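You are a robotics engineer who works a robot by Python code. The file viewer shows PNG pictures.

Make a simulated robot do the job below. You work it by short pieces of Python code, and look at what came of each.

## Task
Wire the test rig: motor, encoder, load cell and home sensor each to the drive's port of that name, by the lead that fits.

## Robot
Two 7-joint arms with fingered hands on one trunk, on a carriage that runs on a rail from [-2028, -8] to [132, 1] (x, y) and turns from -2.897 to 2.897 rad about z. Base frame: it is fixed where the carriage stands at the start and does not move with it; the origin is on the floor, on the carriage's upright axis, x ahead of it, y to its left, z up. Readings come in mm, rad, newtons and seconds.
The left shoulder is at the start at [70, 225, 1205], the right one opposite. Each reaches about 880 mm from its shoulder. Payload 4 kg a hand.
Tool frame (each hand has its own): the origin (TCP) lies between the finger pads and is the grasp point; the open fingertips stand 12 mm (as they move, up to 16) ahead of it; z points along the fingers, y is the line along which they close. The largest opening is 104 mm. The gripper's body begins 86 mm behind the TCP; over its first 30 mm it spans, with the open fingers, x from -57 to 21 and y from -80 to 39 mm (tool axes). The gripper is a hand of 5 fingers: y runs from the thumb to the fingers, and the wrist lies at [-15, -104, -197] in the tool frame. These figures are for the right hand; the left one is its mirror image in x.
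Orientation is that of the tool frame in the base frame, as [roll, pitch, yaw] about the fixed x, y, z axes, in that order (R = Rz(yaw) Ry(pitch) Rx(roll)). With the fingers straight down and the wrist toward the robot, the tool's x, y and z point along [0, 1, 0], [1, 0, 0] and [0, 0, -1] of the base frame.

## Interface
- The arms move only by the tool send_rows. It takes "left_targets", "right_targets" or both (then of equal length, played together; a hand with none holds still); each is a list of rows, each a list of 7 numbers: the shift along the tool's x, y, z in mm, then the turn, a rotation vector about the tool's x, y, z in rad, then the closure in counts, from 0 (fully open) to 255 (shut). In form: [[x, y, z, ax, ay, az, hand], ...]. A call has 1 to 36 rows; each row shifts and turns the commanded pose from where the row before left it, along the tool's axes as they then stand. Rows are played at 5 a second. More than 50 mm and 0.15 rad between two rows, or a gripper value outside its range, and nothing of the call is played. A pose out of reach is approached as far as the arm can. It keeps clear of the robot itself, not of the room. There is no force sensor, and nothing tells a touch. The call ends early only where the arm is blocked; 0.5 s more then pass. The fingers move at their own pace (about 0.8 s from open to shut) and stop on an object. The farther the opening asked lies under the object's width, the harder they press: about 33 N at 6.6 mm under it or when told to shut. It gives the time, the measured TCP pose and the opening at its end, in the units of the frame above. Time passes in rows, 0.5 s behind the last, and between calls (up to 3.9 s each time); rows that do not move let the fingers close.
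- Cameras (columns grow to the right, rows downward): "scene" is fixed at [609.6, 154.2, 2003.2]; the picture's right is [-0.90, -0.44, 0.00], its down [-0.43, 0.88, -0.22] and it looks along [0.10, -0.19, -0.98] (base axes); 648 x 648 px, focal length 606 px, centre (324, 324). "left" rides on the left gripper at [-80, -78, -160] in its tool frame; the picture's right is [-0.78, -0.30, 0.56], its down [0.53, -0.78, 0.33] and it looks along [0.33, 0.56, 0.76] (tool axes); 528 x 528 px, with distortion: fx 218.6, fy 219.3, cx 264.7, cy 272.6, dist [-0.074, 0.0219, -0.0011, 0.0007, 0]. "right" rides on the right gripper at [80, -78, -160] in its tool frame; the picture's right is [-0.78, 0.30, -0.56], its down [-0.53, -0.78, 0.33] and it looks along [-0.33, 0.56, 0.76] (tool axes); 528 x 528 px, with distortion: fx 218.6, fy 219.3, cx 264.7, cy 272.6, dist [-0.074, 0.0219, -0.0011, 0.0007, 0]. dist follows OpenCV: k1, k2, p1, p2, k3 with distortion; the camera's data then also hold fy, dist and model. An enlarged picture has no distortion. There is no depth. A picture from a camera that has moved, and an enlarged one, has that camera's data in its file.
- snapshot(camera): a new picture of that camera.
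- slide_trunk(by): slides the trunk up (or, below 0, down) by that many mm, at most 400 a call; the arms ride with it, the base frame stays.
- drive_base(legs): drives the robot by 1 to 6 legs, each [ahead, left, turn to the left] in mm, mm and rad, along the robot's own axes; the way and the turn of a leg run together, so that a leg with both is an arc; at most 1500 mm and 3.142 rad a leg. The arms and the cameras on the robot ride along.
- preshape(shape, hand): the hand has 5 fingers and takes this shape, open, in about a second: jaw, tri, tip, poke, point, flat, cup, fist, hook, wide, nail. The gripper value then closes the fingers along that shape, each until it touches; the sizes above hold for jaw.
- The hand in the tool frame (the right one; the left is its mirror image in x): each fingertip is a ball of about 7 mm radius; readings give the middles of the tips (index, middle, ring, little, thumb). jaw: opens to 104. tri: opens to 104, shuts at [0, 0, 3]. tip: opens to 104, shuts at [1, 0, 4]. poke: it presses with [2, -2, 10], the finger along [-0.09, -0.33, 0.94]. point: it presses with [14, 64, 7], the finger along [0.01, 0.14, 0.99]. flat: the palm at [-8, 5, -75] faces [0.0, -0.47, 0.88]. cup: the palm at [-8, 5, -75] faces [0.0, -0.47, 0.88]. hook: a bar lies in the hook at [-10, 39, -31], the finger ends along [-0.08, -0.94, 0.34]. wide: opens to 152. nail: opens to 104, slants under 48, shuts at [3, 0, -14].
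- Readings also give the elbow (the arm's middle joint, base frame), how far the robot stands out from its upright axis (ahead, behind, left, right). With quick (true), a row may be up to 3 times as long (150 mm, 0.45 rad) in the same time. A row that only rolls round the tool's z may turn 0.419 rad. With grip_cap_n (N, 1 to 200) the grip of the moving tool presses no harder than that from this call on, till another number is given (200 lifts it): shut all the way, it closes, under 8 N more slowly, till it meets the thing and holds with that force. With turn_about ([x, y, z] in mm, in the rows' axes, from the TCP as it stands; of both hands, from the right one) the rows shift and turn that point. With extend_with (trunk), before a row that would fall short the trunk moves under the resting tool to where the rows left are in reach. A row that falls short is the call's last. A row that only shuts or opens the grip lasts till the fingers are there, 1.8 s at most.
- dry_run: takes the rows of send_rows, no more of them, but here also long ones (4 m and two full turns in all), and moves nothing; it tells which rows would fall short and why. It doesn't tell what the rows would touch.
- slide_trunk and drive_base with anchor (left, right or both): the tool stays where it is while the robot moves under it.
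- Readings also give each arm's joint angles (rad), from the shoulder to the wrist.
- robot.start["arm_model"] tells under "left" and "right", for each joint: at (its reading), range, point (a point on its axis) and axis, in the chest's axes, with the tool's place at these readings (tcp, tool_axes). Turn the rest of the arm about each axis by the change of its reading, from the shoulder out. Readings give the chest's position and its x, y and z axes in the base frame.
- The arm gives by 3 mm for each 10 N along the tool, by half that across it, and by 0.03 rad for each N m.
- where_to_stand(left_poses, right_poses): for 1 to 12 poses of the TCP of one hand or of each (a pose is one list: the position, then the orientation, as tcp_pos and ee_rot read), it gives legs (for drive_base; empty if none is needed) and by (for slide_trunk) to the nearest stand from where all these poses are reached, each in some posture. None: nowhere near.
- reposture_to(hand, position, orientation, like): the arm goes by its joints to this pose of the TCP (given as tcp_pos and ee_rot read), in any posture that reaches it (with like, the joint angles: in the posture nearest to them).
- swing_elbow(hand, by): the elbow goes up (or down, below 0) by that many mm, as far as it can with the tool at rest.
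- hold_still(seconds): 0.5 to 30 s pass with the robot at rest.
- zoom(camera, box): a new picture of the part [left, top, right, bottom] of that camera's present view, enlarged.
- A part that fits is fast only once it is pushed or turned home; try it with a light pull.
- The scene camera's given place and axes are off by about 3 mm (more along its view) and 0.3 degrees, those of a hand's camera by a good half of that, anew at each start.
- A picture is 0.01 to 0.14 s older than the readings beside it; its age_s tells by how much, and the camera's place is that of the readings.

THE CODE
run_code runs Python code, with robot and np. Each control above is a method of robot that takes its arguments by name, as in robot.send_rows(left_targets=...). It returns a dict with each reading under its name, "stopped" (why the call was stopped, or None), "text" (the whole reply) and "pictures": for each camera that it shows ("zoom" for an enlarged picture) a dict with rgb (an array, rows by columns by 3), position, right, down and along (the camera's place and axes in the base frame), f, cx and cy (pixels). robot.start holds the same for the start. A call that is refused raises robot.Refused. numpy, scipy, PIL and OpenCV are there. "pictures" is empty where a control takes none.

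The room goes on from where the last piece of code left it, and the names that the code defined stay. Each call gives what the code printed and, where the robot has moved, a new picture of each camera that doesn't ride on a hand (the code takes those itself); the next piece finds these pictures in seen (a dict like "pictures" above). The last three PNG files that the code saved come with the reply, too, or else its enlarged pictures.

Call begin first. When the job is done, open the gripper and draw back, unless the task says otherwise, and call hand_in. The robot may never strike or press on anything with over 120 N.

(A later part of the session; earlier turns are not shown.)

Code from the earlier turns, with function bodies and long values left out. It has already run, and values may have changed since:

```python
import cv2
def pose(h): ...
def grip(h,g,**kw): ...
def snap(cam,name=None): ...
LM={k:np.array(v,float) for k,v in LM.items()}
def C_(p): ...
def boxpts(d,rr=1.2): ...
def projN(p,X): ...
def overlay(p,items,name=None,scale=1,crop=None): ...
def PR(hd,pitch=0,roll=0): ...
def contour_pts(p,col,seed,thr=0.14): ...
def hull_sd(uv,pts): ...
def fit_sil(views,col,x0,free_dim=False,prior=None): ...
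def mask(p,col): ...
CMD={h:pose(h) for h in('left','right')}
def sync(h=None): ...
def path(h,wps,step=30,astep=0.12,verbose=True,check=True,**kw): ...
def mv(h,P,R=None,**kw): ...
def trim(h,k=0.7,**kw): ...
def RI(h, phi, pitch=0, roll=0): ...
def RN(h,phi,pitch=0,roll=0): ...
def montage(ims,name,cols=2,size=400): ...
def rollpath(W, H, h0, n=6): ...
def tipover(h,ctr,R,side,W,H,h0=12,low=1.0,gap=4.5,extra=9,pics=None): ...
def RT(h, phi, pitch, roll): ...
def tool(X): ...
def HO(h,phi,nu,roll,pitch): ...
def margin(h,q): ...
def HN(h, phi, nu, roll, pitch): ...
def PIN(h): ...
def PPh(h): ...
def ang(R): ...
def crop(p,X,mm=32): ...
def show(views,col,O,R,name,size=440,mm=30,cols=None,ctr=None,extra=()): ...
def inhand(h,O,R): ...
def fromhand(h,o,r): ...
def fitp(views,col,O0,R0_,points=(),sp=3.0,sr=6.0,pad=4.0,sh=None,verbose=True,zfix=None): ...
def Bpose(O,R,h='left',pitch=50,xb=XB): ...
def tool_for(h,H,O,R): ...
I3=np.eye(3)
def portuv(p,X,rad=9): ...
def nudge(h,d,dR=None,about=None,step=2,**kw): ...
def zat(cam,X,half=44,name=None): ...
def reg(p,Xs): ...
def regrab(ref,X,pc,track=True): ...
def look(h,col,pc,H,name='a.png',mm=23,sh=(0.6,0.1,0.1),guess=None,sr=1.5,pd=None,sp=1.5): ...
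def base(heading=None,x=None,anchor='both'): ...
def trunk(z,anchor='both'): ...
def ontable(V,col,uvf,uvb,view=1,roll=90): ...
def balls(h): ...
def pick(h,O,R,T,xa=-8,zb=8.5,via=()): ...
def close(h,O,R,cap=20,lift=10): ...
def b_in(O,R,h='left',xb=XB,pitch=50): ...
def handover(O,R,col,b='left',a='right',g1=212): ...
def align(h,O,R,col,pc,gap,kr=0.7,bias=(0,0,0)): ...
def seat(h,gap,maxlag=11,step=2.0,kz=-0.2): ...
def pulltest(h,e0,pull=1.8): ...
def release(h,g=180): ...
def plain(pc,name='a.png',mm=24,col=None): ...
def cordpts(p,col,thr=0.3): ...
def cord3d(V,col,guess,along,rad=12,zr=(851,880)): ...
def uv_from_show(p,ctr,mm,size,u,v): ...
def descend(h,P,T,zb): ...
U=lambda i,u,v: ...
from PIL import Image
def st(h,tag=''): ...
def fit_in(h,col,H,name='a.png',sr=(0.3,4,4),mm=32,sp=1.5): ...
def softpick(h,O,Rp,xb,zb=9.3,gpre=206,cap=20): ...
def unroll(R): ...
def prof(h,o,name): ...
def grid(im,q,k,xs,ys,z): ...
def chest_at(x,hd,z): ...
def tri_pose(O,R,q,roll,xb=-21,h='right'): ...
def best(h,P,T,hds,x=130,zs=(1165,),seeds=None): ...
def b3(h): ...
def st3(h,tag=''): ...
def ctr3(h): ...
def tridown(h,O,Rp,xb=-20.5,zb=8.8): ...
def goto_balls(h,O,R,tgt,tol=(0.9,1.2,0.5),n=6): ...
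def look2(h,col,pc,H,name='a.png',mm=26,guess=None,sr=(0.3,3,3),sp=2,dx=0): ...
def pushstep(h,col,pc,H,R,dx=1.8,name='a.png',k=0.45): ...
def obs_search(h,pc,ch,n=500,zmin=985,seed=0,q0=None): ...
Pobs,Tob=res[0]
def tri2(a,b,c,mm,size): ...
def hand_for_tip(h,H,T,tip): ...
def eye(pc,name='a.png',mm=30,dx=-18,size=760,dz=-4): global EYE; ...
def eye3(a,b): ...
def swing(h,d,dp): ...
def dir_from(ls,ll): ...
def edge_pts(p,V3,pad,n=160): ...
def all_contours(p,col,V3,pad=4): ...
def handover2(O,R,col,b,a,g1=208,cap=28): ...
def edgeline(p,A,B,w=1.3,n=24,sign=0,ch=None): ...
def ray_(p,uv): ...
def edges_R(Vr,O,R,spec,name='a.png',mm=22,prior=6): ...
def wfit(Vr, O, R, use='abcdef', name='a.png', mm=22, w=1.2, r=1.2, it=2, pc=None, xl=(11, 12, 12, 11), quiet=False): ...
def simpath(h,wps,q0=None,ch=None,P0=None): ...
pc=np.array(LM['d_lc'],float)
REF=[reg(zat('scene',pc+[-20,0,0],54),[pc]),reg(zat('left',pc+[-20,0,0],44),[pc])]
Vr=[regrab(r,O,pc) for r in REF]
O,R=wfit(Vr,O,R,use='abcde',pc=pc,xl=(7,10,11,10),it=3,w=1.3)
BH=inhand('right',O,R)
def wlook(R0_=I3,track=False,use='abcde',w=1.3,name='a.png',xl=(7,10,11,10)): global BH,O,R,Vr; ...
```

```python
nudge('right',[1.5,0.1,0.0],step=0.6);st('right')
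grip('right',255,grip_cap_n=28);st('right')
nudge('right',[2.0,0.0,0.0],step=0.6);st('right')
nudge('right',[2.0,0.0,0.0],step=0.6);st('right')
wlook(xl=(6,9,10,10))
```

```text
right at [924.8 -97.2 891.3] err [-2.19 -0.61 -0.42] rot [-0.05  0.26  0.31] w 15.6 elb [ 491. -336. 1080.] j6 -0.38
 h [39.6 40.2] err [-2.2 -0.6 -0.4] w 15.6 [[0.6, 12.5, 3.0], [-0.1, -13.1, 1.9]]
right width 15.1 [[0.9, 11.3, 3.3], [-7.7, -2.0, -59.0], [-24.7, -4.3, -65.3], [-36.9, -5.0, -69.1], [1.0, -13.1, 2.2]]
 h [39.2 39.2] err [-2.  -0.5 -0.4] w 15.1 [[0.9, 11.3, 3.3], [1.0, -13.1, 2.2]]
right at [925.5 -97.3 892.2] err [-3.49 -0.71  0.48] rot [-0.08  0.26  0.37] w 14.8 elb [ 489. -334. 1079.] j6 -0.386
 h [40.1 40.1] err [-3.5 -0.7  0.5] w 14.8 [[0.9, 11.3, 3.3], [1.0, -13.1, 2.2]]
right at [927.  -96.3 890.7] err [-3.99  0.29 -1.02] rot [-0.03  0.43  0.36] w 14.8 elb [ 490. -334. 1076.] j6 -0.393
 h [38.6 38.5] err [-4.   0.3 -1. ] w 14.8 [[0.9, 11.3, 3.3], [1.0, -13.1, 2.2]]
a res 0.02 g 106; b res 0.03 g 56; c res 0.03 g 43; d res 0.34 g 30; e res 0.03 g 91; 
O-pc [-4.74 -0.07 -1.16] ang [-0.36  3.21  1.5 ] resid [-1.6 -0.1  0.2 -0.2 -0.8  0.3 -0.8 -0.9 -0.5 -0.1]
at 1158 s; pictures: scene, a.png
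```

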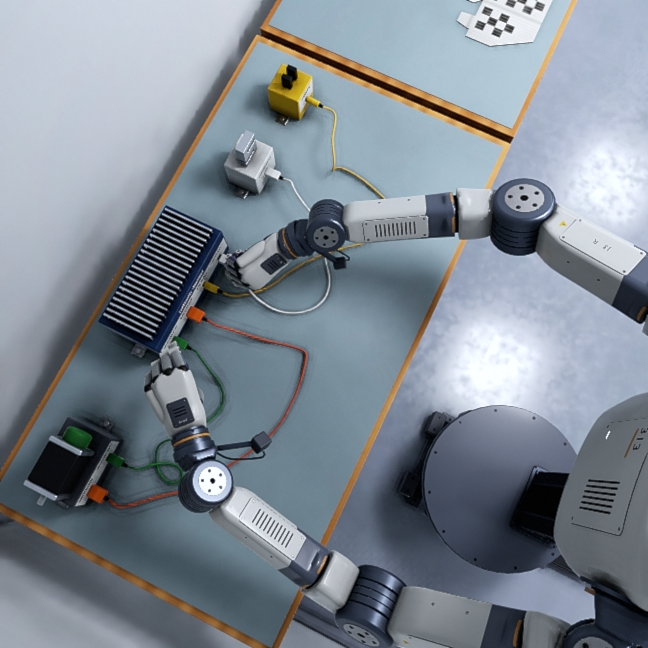

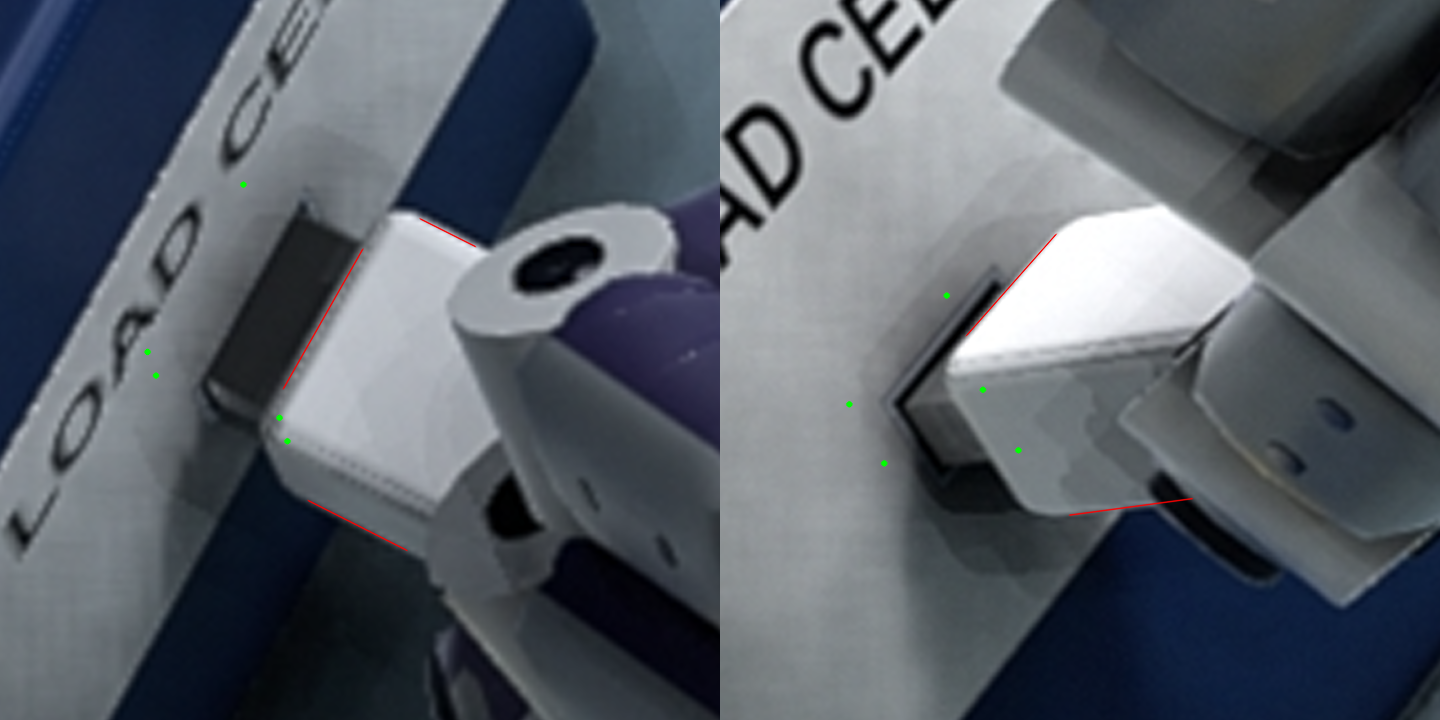

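```python
nudge('right',[1.4,0.0,1.1],step=0.6);st('right')
nudge('right',[1.7,0.0,0.0],step=0.6);st('right')
wlook(xl=(6,9,10,10))
```

```text
right at [928.3 -97.1 894.3] err [-4.09 -0.51  1.48] rot [-0.04  0.43  0.48] w 14.9 elb [ 490. -330. 1077.] j6 -0.4
 h [42.2 42.1] err [-4.1 -0.5  1.5] w 14.9 [[0.9, 11.3, 3.3], [1.0, -13.1, 2.2]]
right at [928.6 -96.8 894.4] err [-5.49 -0.21  1.58] rot [-0.11  0.38  0.44] w 14.9 elb [ 493. -327. 1080.] j6 -0.401
 h [42.3 42. ] err [-5.5 -0.2  1.6] w 14.9 [[0.9, 11.3, 3.3], [1.8, -12.9, 1.6]]
a res 0.02 g 104; b res 0.04 g 52; c res 0.03 g 42; d res 0.48 g 8; e res 0.32 g 55; 
O-pc [-3.7  -0.13 -0.37] ang [0.16 5.37 7.32] resid [-0.4  0.5  0.  -0.2 -0.4  0.6 -0.  -0.1  0.   0.1]
at 1160 s; pictures: scene, a.png
```

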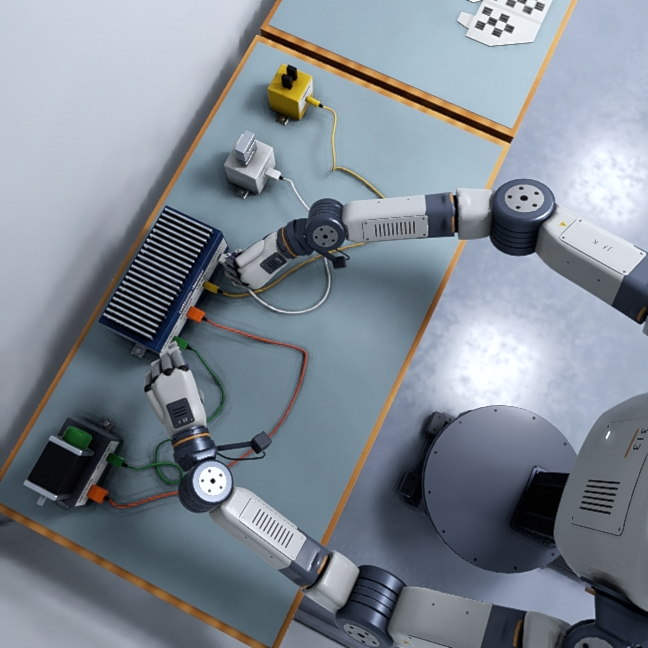

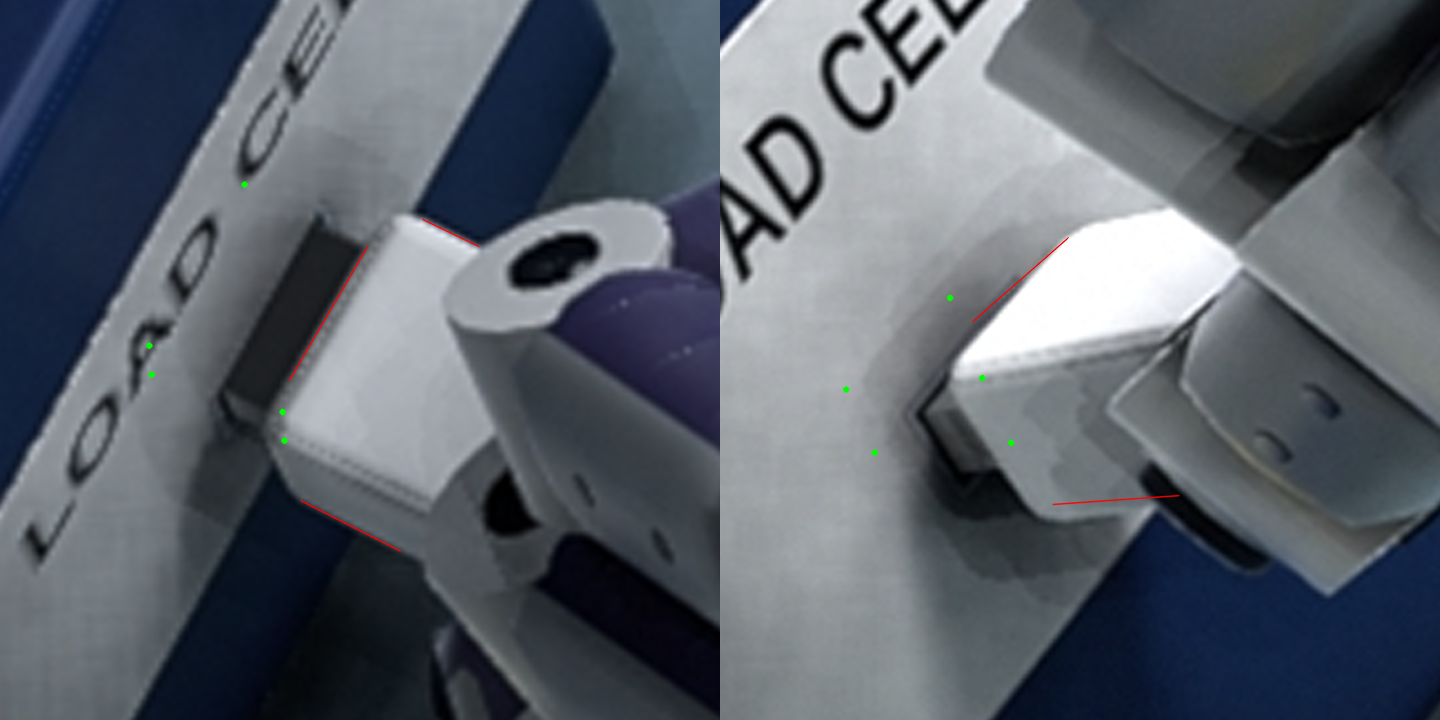

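```python
nudge('right',[1.6,0.0,0.0],step=0.6);st('right')
nudge('right',[1.2,0.0,0.0],step=0.6);st('right')
Vr=eye(pc,dx=-6,mm=24,dz=0)
```

```text
right at [930.6 -96.3 892.7] err [-5.09  0.29 -0.12] rot [-0.11  0.38  0.44] w 15.2 elb [ 493. -326. 1080.] j6 -0.41
 h [40.6 41. ] err [-5.1  0.3 -0.1] w 15.2 [[0.9, 11.3, 3.3], [0.5, -12.9, 2.2]]
right at [932.  -95.7 893.9] err [-4.89  0.89  1.08] rot [-0.11  0.38  0.44] w 15.2 elb [ 491. -324. 1078.] j6 -0.414
 h [41.8 42.2] err [-4.9  0.9  1.1] w 15.2 [[0.9, 11.3, 3.3], [0.5, -12.9, 2.2]]
 drift px [0.1  3.59] score 0.929
at 1161 s; pictures: scene, a.png
```

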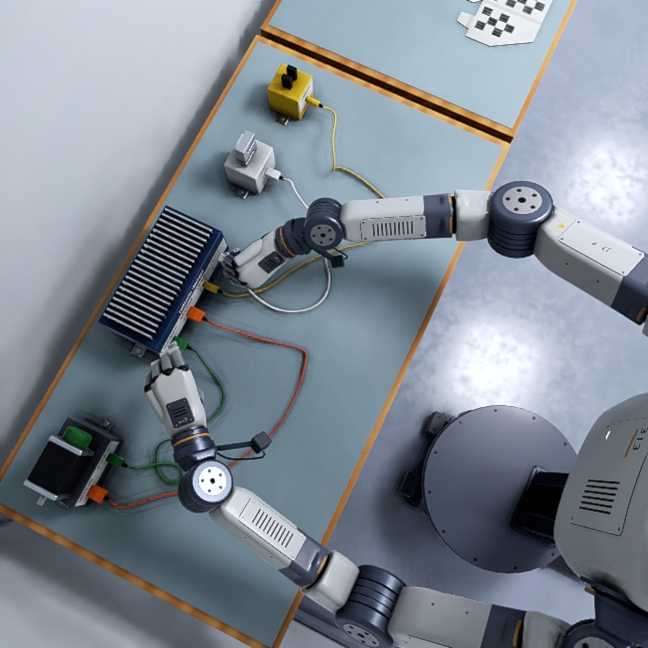

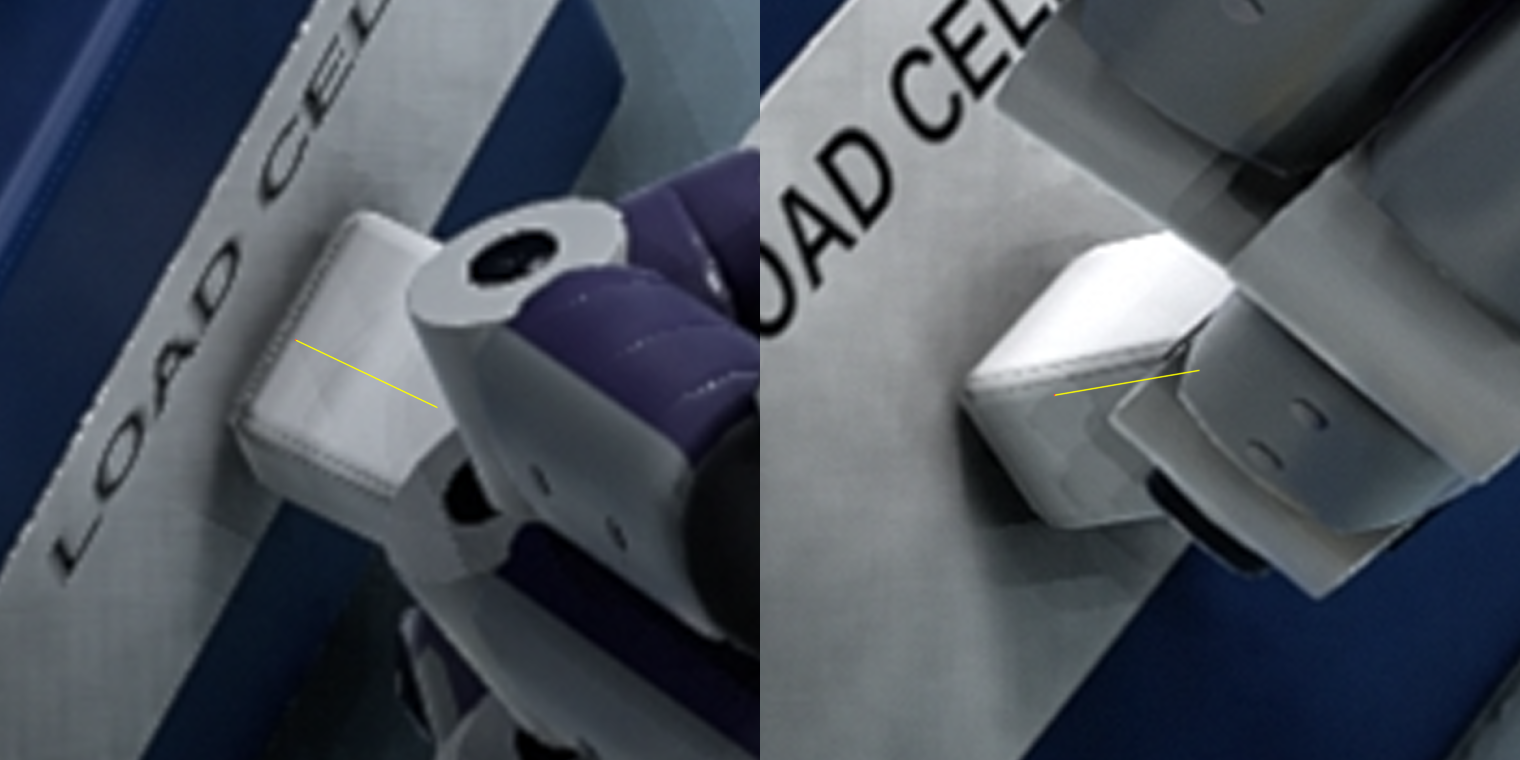

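```python
def plugshift(Va,Vb,X,r=16):
    out=[]
    for a,b in zip(Va,Vb):
        qa,qb=C_(a),C_(b);ua=projN(qa,[X])[0];ub=projN(qb,[X])[0];sc=qa['f']/((X-qa['position'])@qa['along'])
        R_=int(r/10*sc*2.2);s=14
        A=a['rgb'].astype(np.float32).mean(2);B=b['rgb'].astype(np.float32).mean(2)
        t=cv2.getRectSubPix(A,(2*R_+1,2*R_+1),tuple(map(float,ua)));w=cv2.getRectSubPix(B,(2*R_+1+2*s,2*R_+1+2*s),tuple(map(float,ub)))
        m=cv2.matchTemplate(w,t,cv2.TM_CCOEFF_NORMED);j,i=np.unravel_index(m.argmax(),m.shape);d=np.array([i-s,j-s],float)
        if 0<i<2*s and 0<j<2*s: d+=[(m[j,i-1]-m[j,i+1])/(2*(m[j,i-1]-2*m[j,i]+m[j,i+1])),(m[j-1,i]-m[j+1,i])/(2*(m[j-1,i]-2*m[j,i]+m[j+1,i]))]
        ex=projN(qa,[X+[1,0,0]])[0]-ua
        out.append((a['cam'],round(float(d@ex/(ex@ex)),2),round(float(m.max()),2)))
    return out
Va=Vr
nudge('right',[1.5,0.0,-0.2],step=0.6);st('right')
Vr=eye(pc,dx=-6,mm=24,dz=0)
print('plug moved along x (mm):',plugshift(Va,Vr,pc+[-1,7,4]),plugshift(Va,Vr,pc+[-1,-7,5]))
```

```text
right at [933.  -96.7 893.9] err [-5.39 -0.11  1.28] rot [-0.11  0.38  0.44] w 15.5 elb [ 492. -322. 1076.] j6 -0.417
 h [42.3 42.2] err [-5.4 -0.1  1.3] w 15.5 [[1.5, 12.4, 1.6], [0.5, -12.9, 2.2]]
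 drift px [-0.39  4.47] score 0.906
plug moved along x (mm): [('scene', 0.18, 0.98), ('left', 0.2, 0.99)] [('scene', 0.27, 0.97), ('left', 0.26, 1.0)]
at 1162 s; pictures: scene, a.png
```

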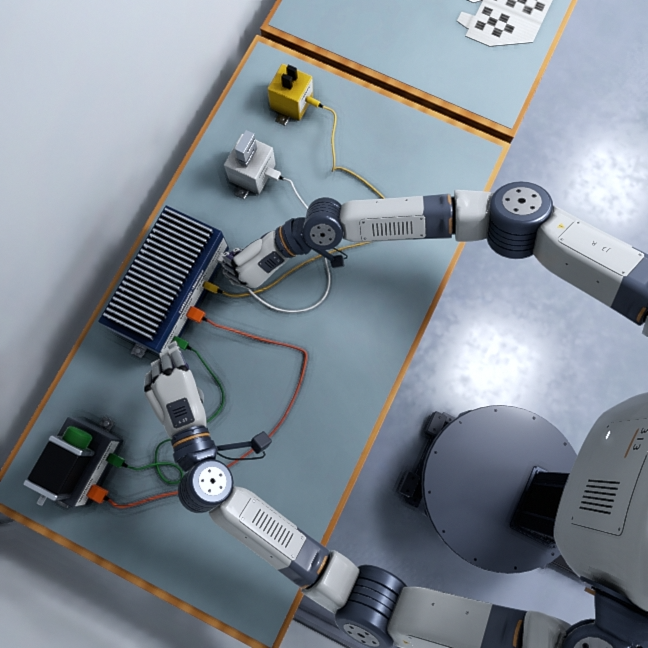

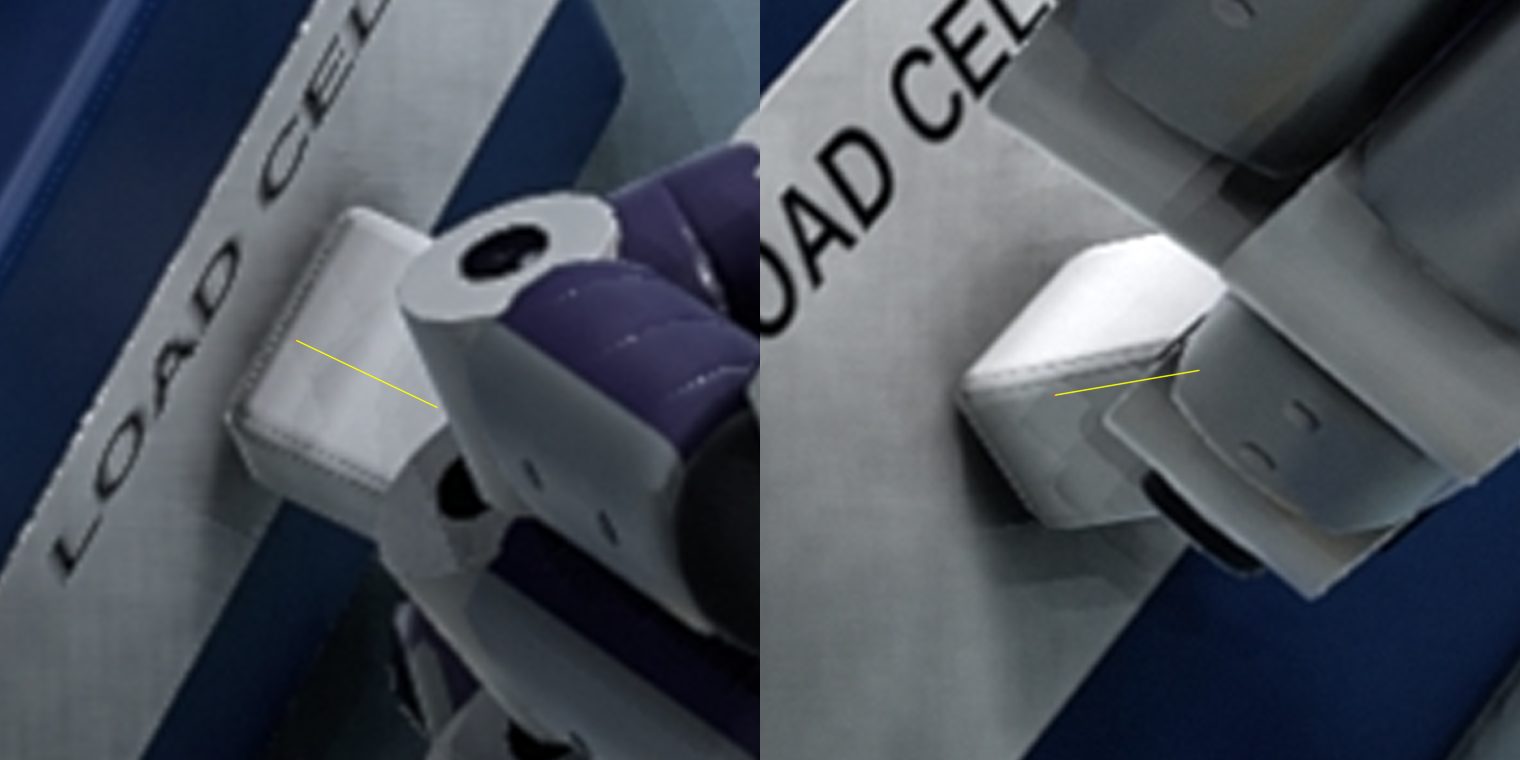

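```python
Va=Vr
nudge('right',[1.2,0.0,-0.2],step=0.6);st('right')
Vr=eye(pc,dx=-6,mm=24,dz=0)
print('plug moved along x (mm):',plugshift(Va,Vr,pc+[-1,7,4]),plugshift(Va,Vr,pc+[-1,-7,5]))
```

```text
right at [933.4 -96.7 893.6] err [-6.19 -0.11  1.18] rot [-0.    0.43  0.58] w 15.6 elb [ 491. -322. 1071.] j6 -0.424
 h [42.1 41.8] err [-6.2 -0.1  1.2] w 15.6 [[1.5, 12.4, 1.6], [0.5, -12.9, 2.2]]
 drift px [-0.7   6.06] score 0.921
plug moved along x (mm): [('scene', 0.01, 1.0), ('left', -0.02, 1.0)] [('scene', 0.01, 0.99), ('left', 0.3, 0.99)]
at 1163 s; pictures: scene, a.png
```

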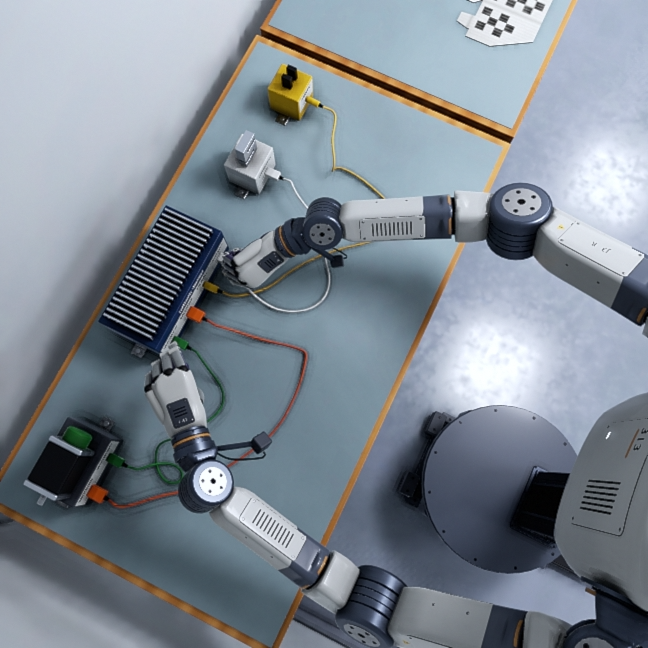

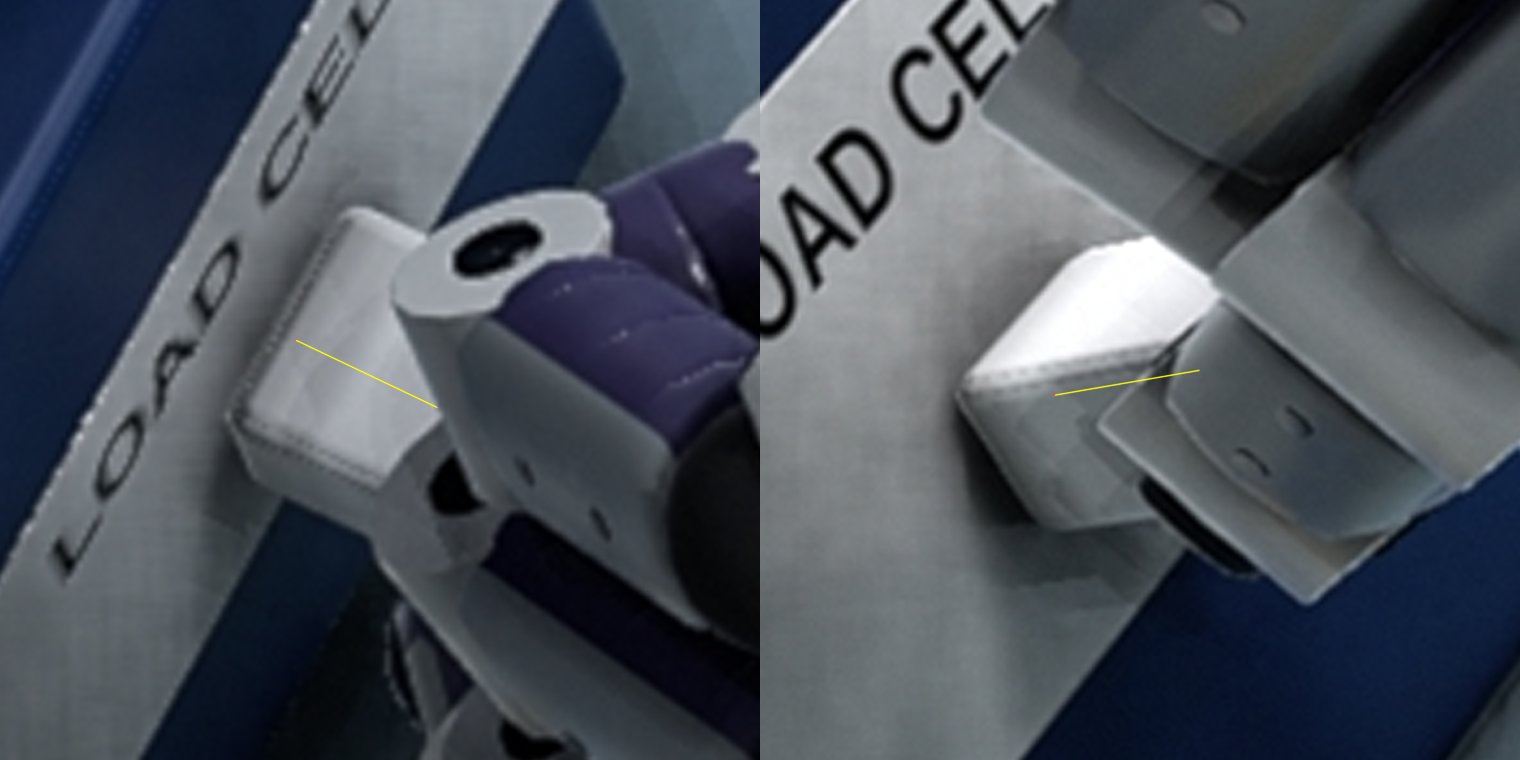

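```python
Va=Vr
pulltest('right',np.array([-0.8,0,0.5]));st('right')
Vr=eye(pc,dx=-6,mm=24,dz=0)
print('plug moved along x (mm):',plugshift(Va,Vr,pc+[-1,7,4]),plugshift(Va,Vr,pc+[-1,-7,5]))
```

```text
unloaded at [932.3 -96.9 891.5] err [-0.1 -0.2 -2.1]
 pulled: moved [-1.8 -1.  -0.6] err [ 0.5 -1.  -0.6]
 h [39.3 41.1] err [-1.9 -1.  -0.1] w 14.6 [[1.5, 12.4, 1.6], [-2.1, -13.2, 2.4]]
 drift px [0.43 0.51] score 0.919
plug moved along x (mm): [('scene', -0.63, 0.96), ('left', -0.64, 0.99)] [('scene', -0.08, 0.98), ('left', -0.53, 0.98)]
at 1166 s; pictures: scene, a.png
```

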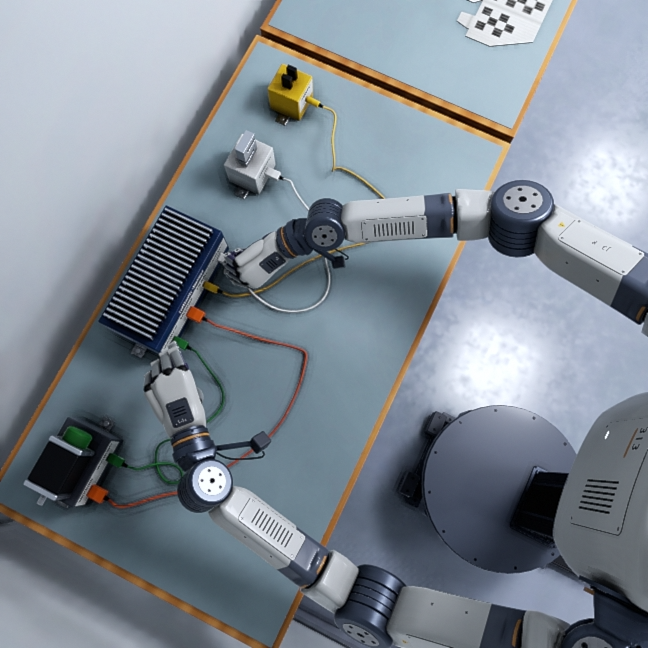

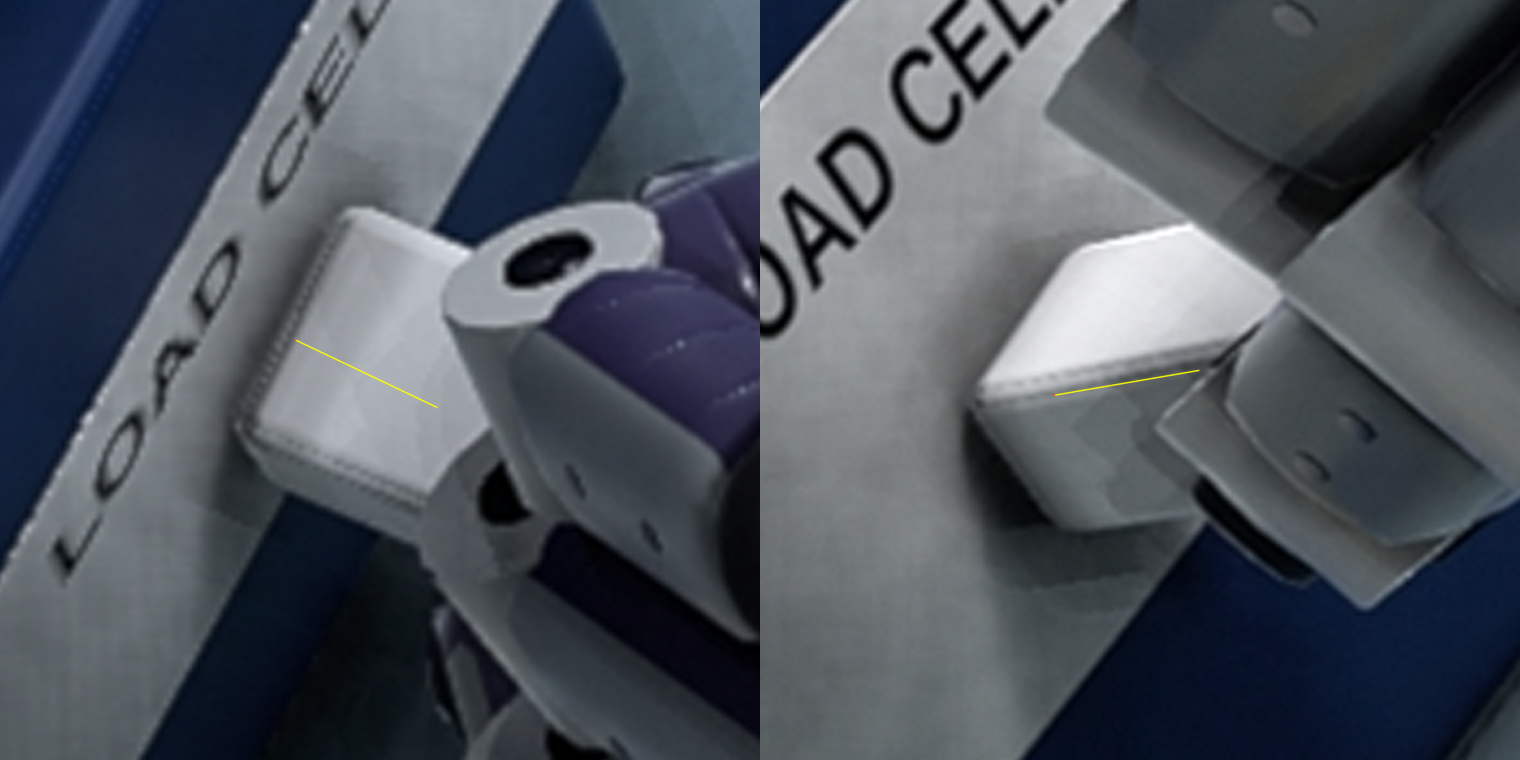

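```python
nudge('right',[3.5,0.6,0.6],step=0.8);st('right')
Vr=eye(pc,dx=-6,mm=24,dz=0,name='b.png')
print('plug vs hard stop (mm):',plugshift(Va,Vr,pc+[-1,7,4]),plugshift(Va,Vr,pc+[-1,-7,5]))
e=pose('right')[0]-CMD['right'][0]
nudge('right',[e[0]+1.2,0,0],step=0.8);st('right')
release('right',186)
Vr=eye(pc,dx=-12,mm=30,dz=0)
print('plug vs hard stop (mm):',plugshift(Va,Vr,pc+[-1,7,4]),plugshift(Va,Vr,pc+[-1,-7,5]))
```

```text
right at [932.2 -97.  892.7] err [-3.9 -0.7  1.1] rot [-0.08  0.32  0.37] w 14.9 elb [ 487. -324. 1074.] j6 -0.414
 h [41.2 42.3] err [-3.9 -0.7  1.1] w 14.9 [[1.5, 12.4, 1.6], [-1.0, -13.1, 2.0]]
 drift px [-0.22  3.47] score 0.935
plug vs hard stop (mm): [('scene', -0.59, 0.96), ('left', -0.61, 0.99)] [('scene', -0.11, 0.98), ('left', -0.52, 0.99)]
right at [931.9 -97.  892.6] err [-1.5 -0.7  1. ] rot [-0.08  0.32  0.26] w 14.8 elb [ 491. -328. 1077.] j6 -0.407
 h [41.1 42.2] err [-1.5 -0.7  1. ] w 14.8 [[1.5, 12.4, 1.6], [-1.0, -13.1, 2.0]]
right width 27.3 [[-0.2, 21.7, 4.7], [-7.5, -4.4, -47.7], [-25.3, -7.5, -56.4], [-36.1, -9.7, -63.4], [0.6, -21.9, 2.4]]
right at [884.1 -97.4 972.7] err [-0.95 -1.69  0.57] rot [-0.08  0.26  0.15] w 27.3 elb [ 481. -392. 1153.] j6 -0.311
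 drift px [ 0.48 -0.05] score 0.913
plug vs hard stop (mm): [('scene', -0.82, 0.94), ('left', -0.77, 0.97)] [('scene', -0.88, 0.9), ('left', -0.64, 0.96)]
at 1173 s; pictures: scene, b.png, a.png
```

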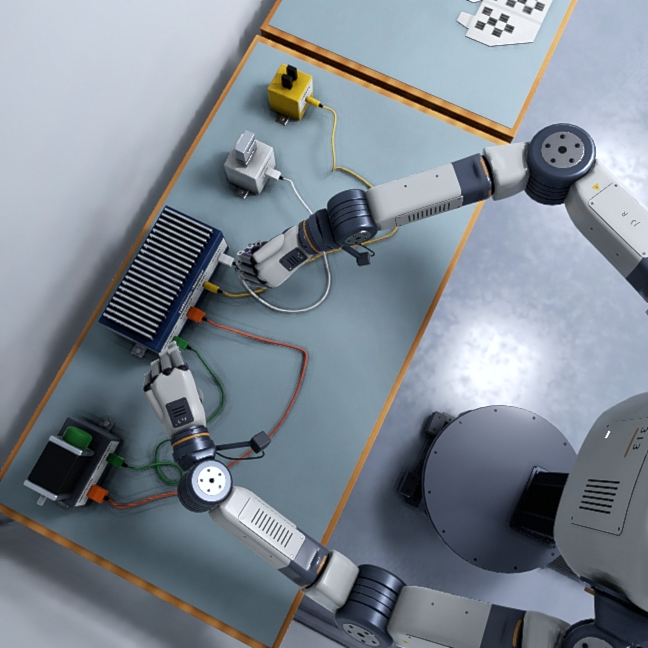

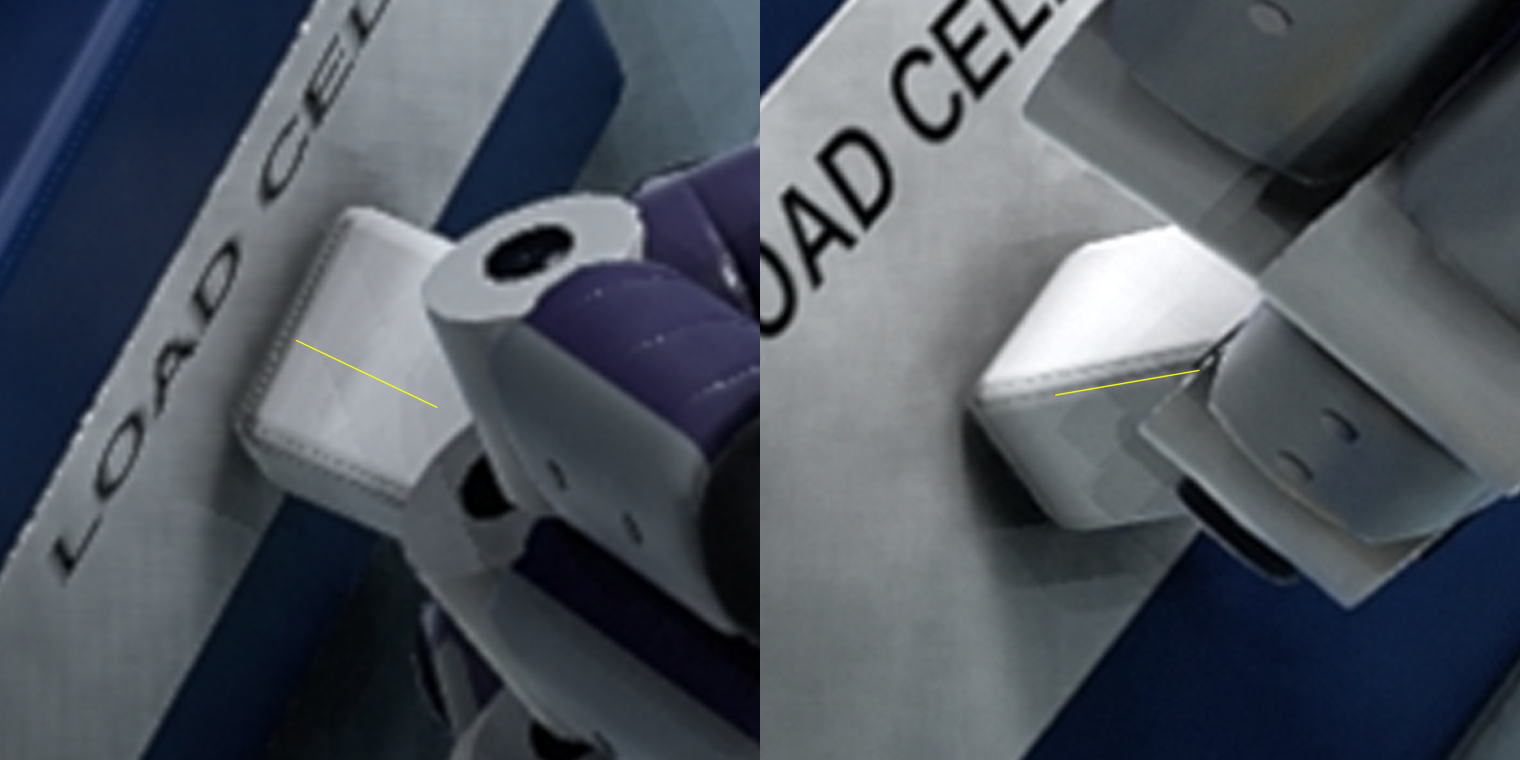

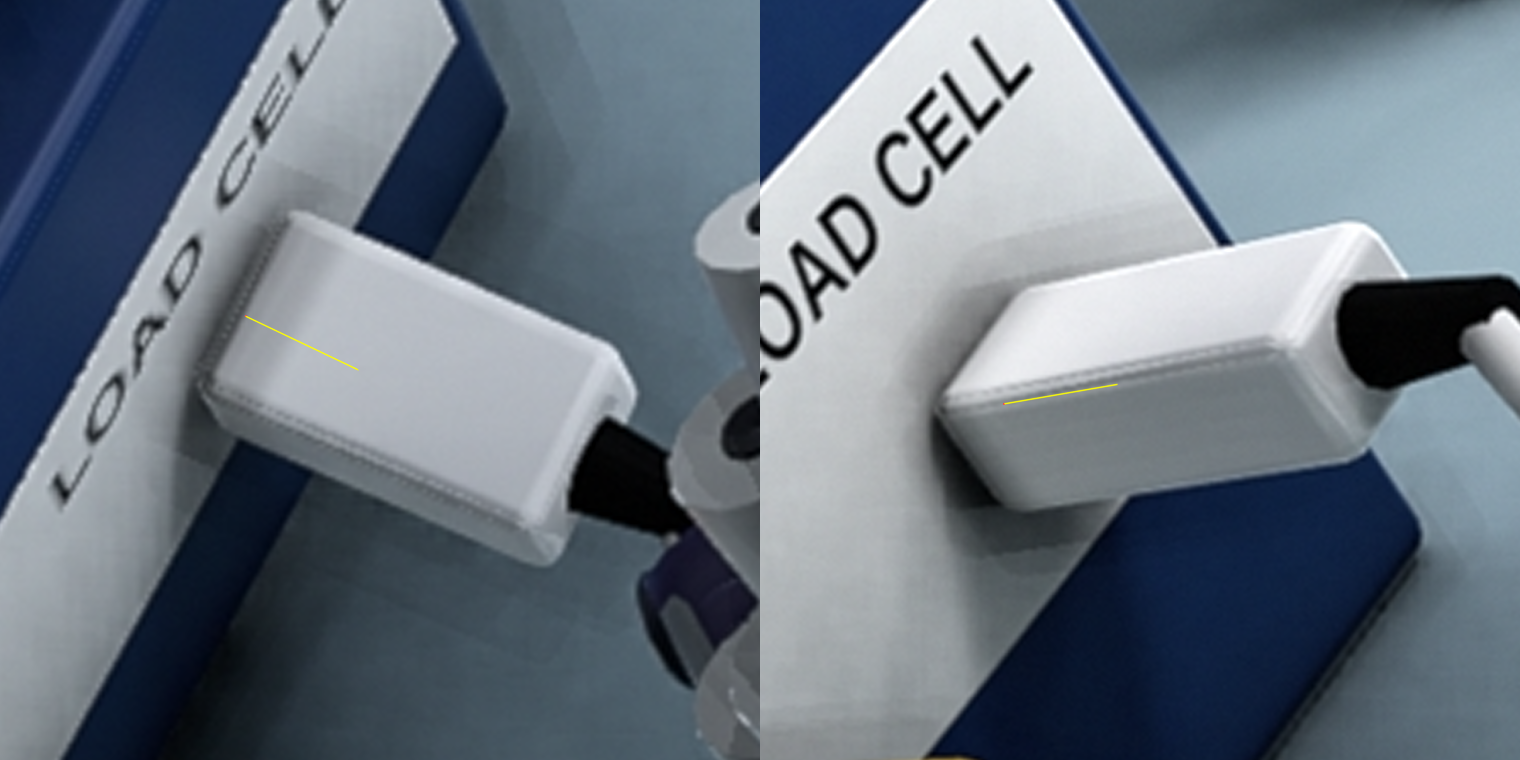

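```python
path('right',[(np.array([830,-130,1050.]),None),(np.array([720,-230,1110.]),HN('right',-10,0,-10,35))])
Vr=[regrab(r,pc+[-10,0,0],pc,track=True) for r in REF]
O,R=wfit(Vr,pc+[0,0,0],I3,use='abcdef',pc=pc,xl=(26,26,26,26),it=2,w=0.9,mm=30)
Vs=[zat('scene',np.array(LM[k])+[-15,0,0],54) for k in('lc','d_lc')]
for v,k in zip(Vs,('lc','d_lc')):
    p_=np.array(LM[k],float);o=[]
    for A,B in(([-30+0.5,-6,-5.5],[-30+0.5,-4.5,-5.5]),([-0.3,-5,5.7],[-0.3,5,5.7]),([-3,-7.7,5.7],[-27,-7.7,5.7]),([-3,7.7,-5.7],[-27,7.7,-5.7])):
        e,res,g,off,da,pts=edgeline(v,p_+A,p_+B,1.2);o.append((round(off,2),round(g)))
    print(k,o)
ims=[]
for v,k in zip(Vs,('lc','d_lc')):
    p_=np.array(LM[k],float);show([v],'white',p_,I3,'c.png',size=700,mm=26,ctr=p_+[-12,0,0]);ims.append(np.array(Image.open('c.png')))
montage(ims,'c.png',2,700)
```

```text
right at [ 720.5 -230.2 1111.5] err [ 0.5 -0.2  1.5] rot [-0.12 -0.04  0.14] w 27.3 elb [ 379. -505. 1242.] j6 -1.021
 drift px [ 2.29 -0.16] score 0.937
a res 0.03 g 81; b res 0.05 g 21; c res 0.04 g 37; d res 0.05 g 57; e res 0.03 g 53; f res 0.06 g 45; 
O-pc [ 0.52 -0.45 -0.2 ] ang [ 1.36  0.43 -1.09] resid [-0.6 -0.2 -0.6 -0.1 -1.8 -0.2  0.   1.1  2.  -0.1 -1.1  0.6]
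lc [(np.float64(0.59), 10), (np.float64(-0.96), 28), (np.float64(0.19), 67), (np.float64(0.64), 15)]
d_lc [(np.float64(0.91), 4), (np.float64(-0.85), 28), (np.float64(-0.84), 82), (np.float64(-0.2), 38)]
at 1175 s; pictures: scene, a.png, c.png
```

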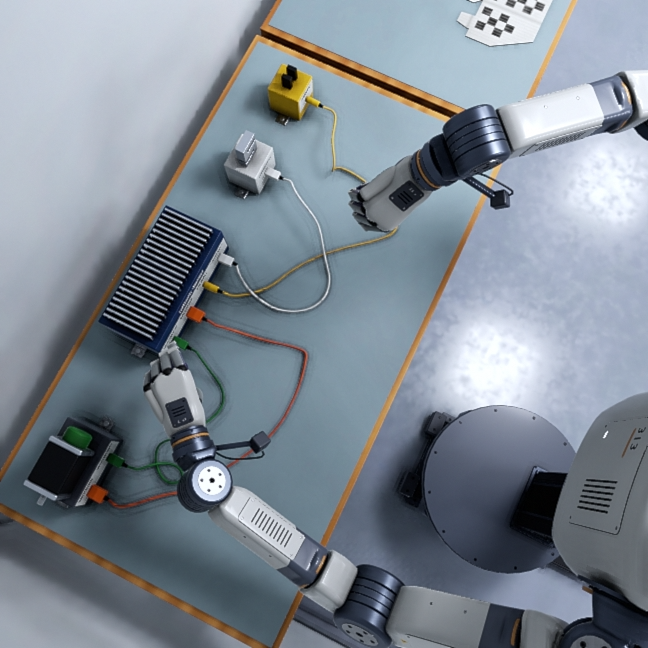

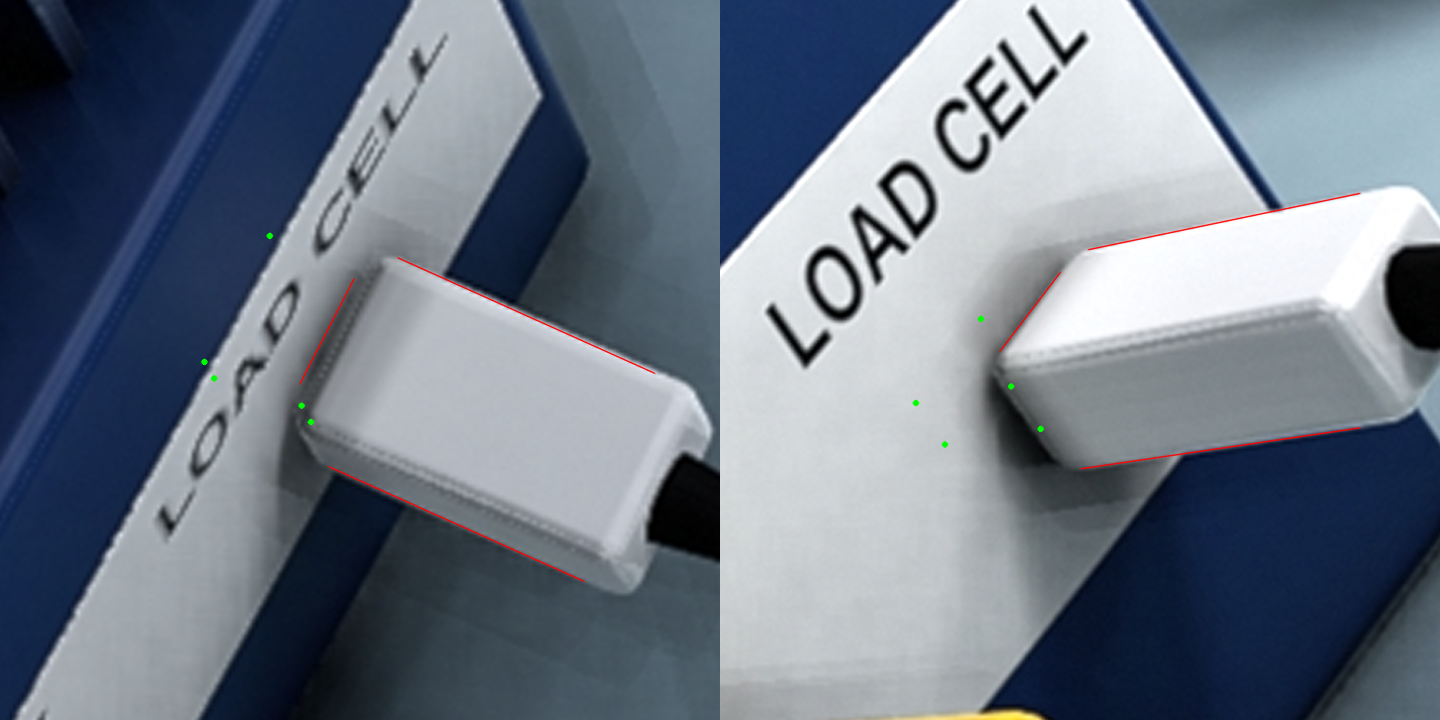

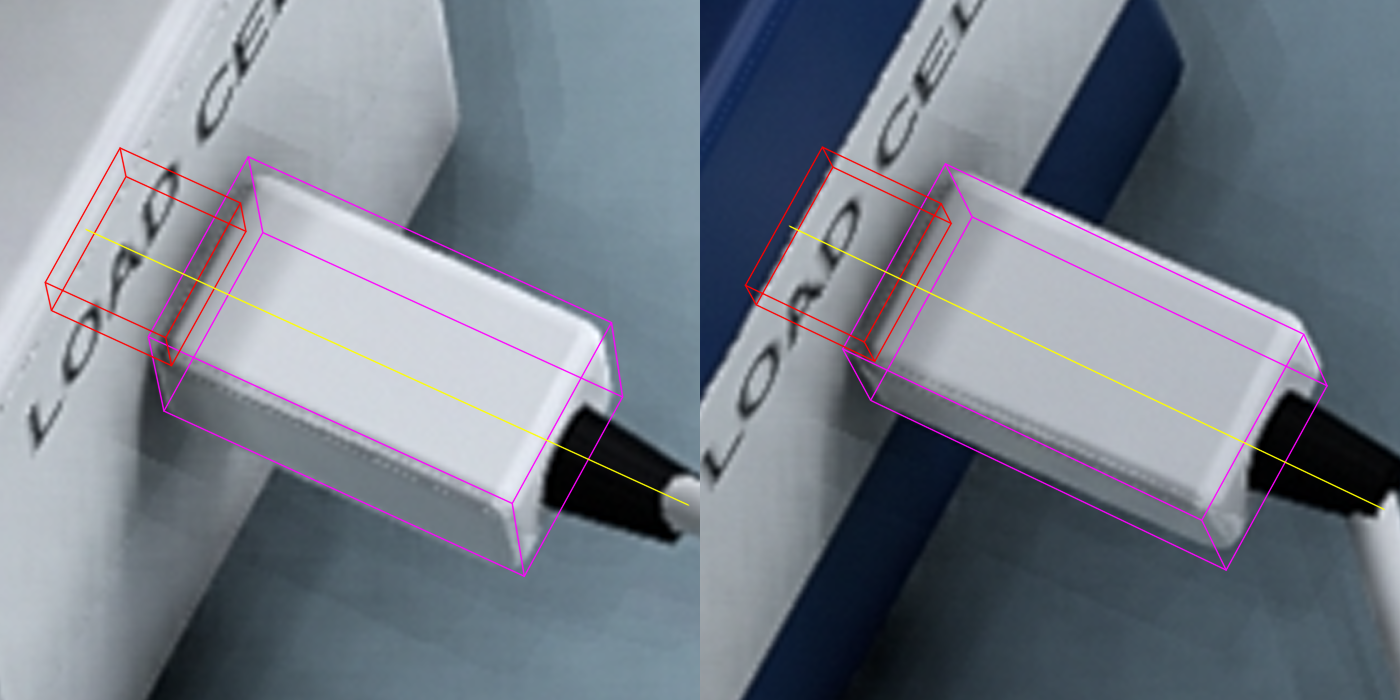

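```python
path('left',[(np.array([840,170,1060.]),Tob),(np.array([660,260,1110.]),HN('left',60,0,0,20))])
path('right',[(np.array([640,-300,1130.]),HN('right',-30,0,-10,30))])
grip('left',0,grip_cap_n=200);grip('right',0,grip_cap_n=200)
print({k:np.round(v,1).tolist() for k,v in LM.items()})
p=snap('scene');Image.fromarray(p['rgb']).resize((1100,1100),Image.LANCZOS).save('a.png')
```

```text
left at [ 660.1  260.3 1111.6] err [0.1 0.3 1.6] rot [-0.24  0.04 -0.1 ] w 32.1 elb [ 401.  478. 1106.] j6 -1.716
right at [ 640.2 -301.4 1132.7] err [ 0.2 -1.4  2.7] rot [0.08 0.02 0.1 ] w 27.3 elb [ 311. -541. 1242.] j6 -1.23
left width 91.6 [[0.3, 58.2, 2.1], [9.1, -3.2, -46.6], [25.2, -8.3, -54.8], [35.1, -8.0, -62.0], [0.3, -59.6, 1.3]]
right width 91.7 [[1.3, 57.6, 2.2], [-7.5, -4.4, -47.7], [-24.7, -6.5, -55.2], [-35.7, -8.0, -62.2], [0.0, -59.2, 2.1]]
{'d_enc': [956.2, 84.5, 890.0], 'd_m1': [956.4, 29.6, 889.8], 'd_m2': [956.5, 19.6, 889.8], 'd_home': [956.6, -35.4, 889.8], 'd_lc': [956.7, -95.4, 889.9], 'm_enc': [956.2, 322.5, 889.7], 'm_m1': [955.8, 391.5, 889.7], 'm_m2': [955.9, 381.5, 889.7], 'lc': [957.2, -295.2, 890.0], 'home': [957.1, -474.0, 890.3]}
at 1191 s; pictures: scene, a.png
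```

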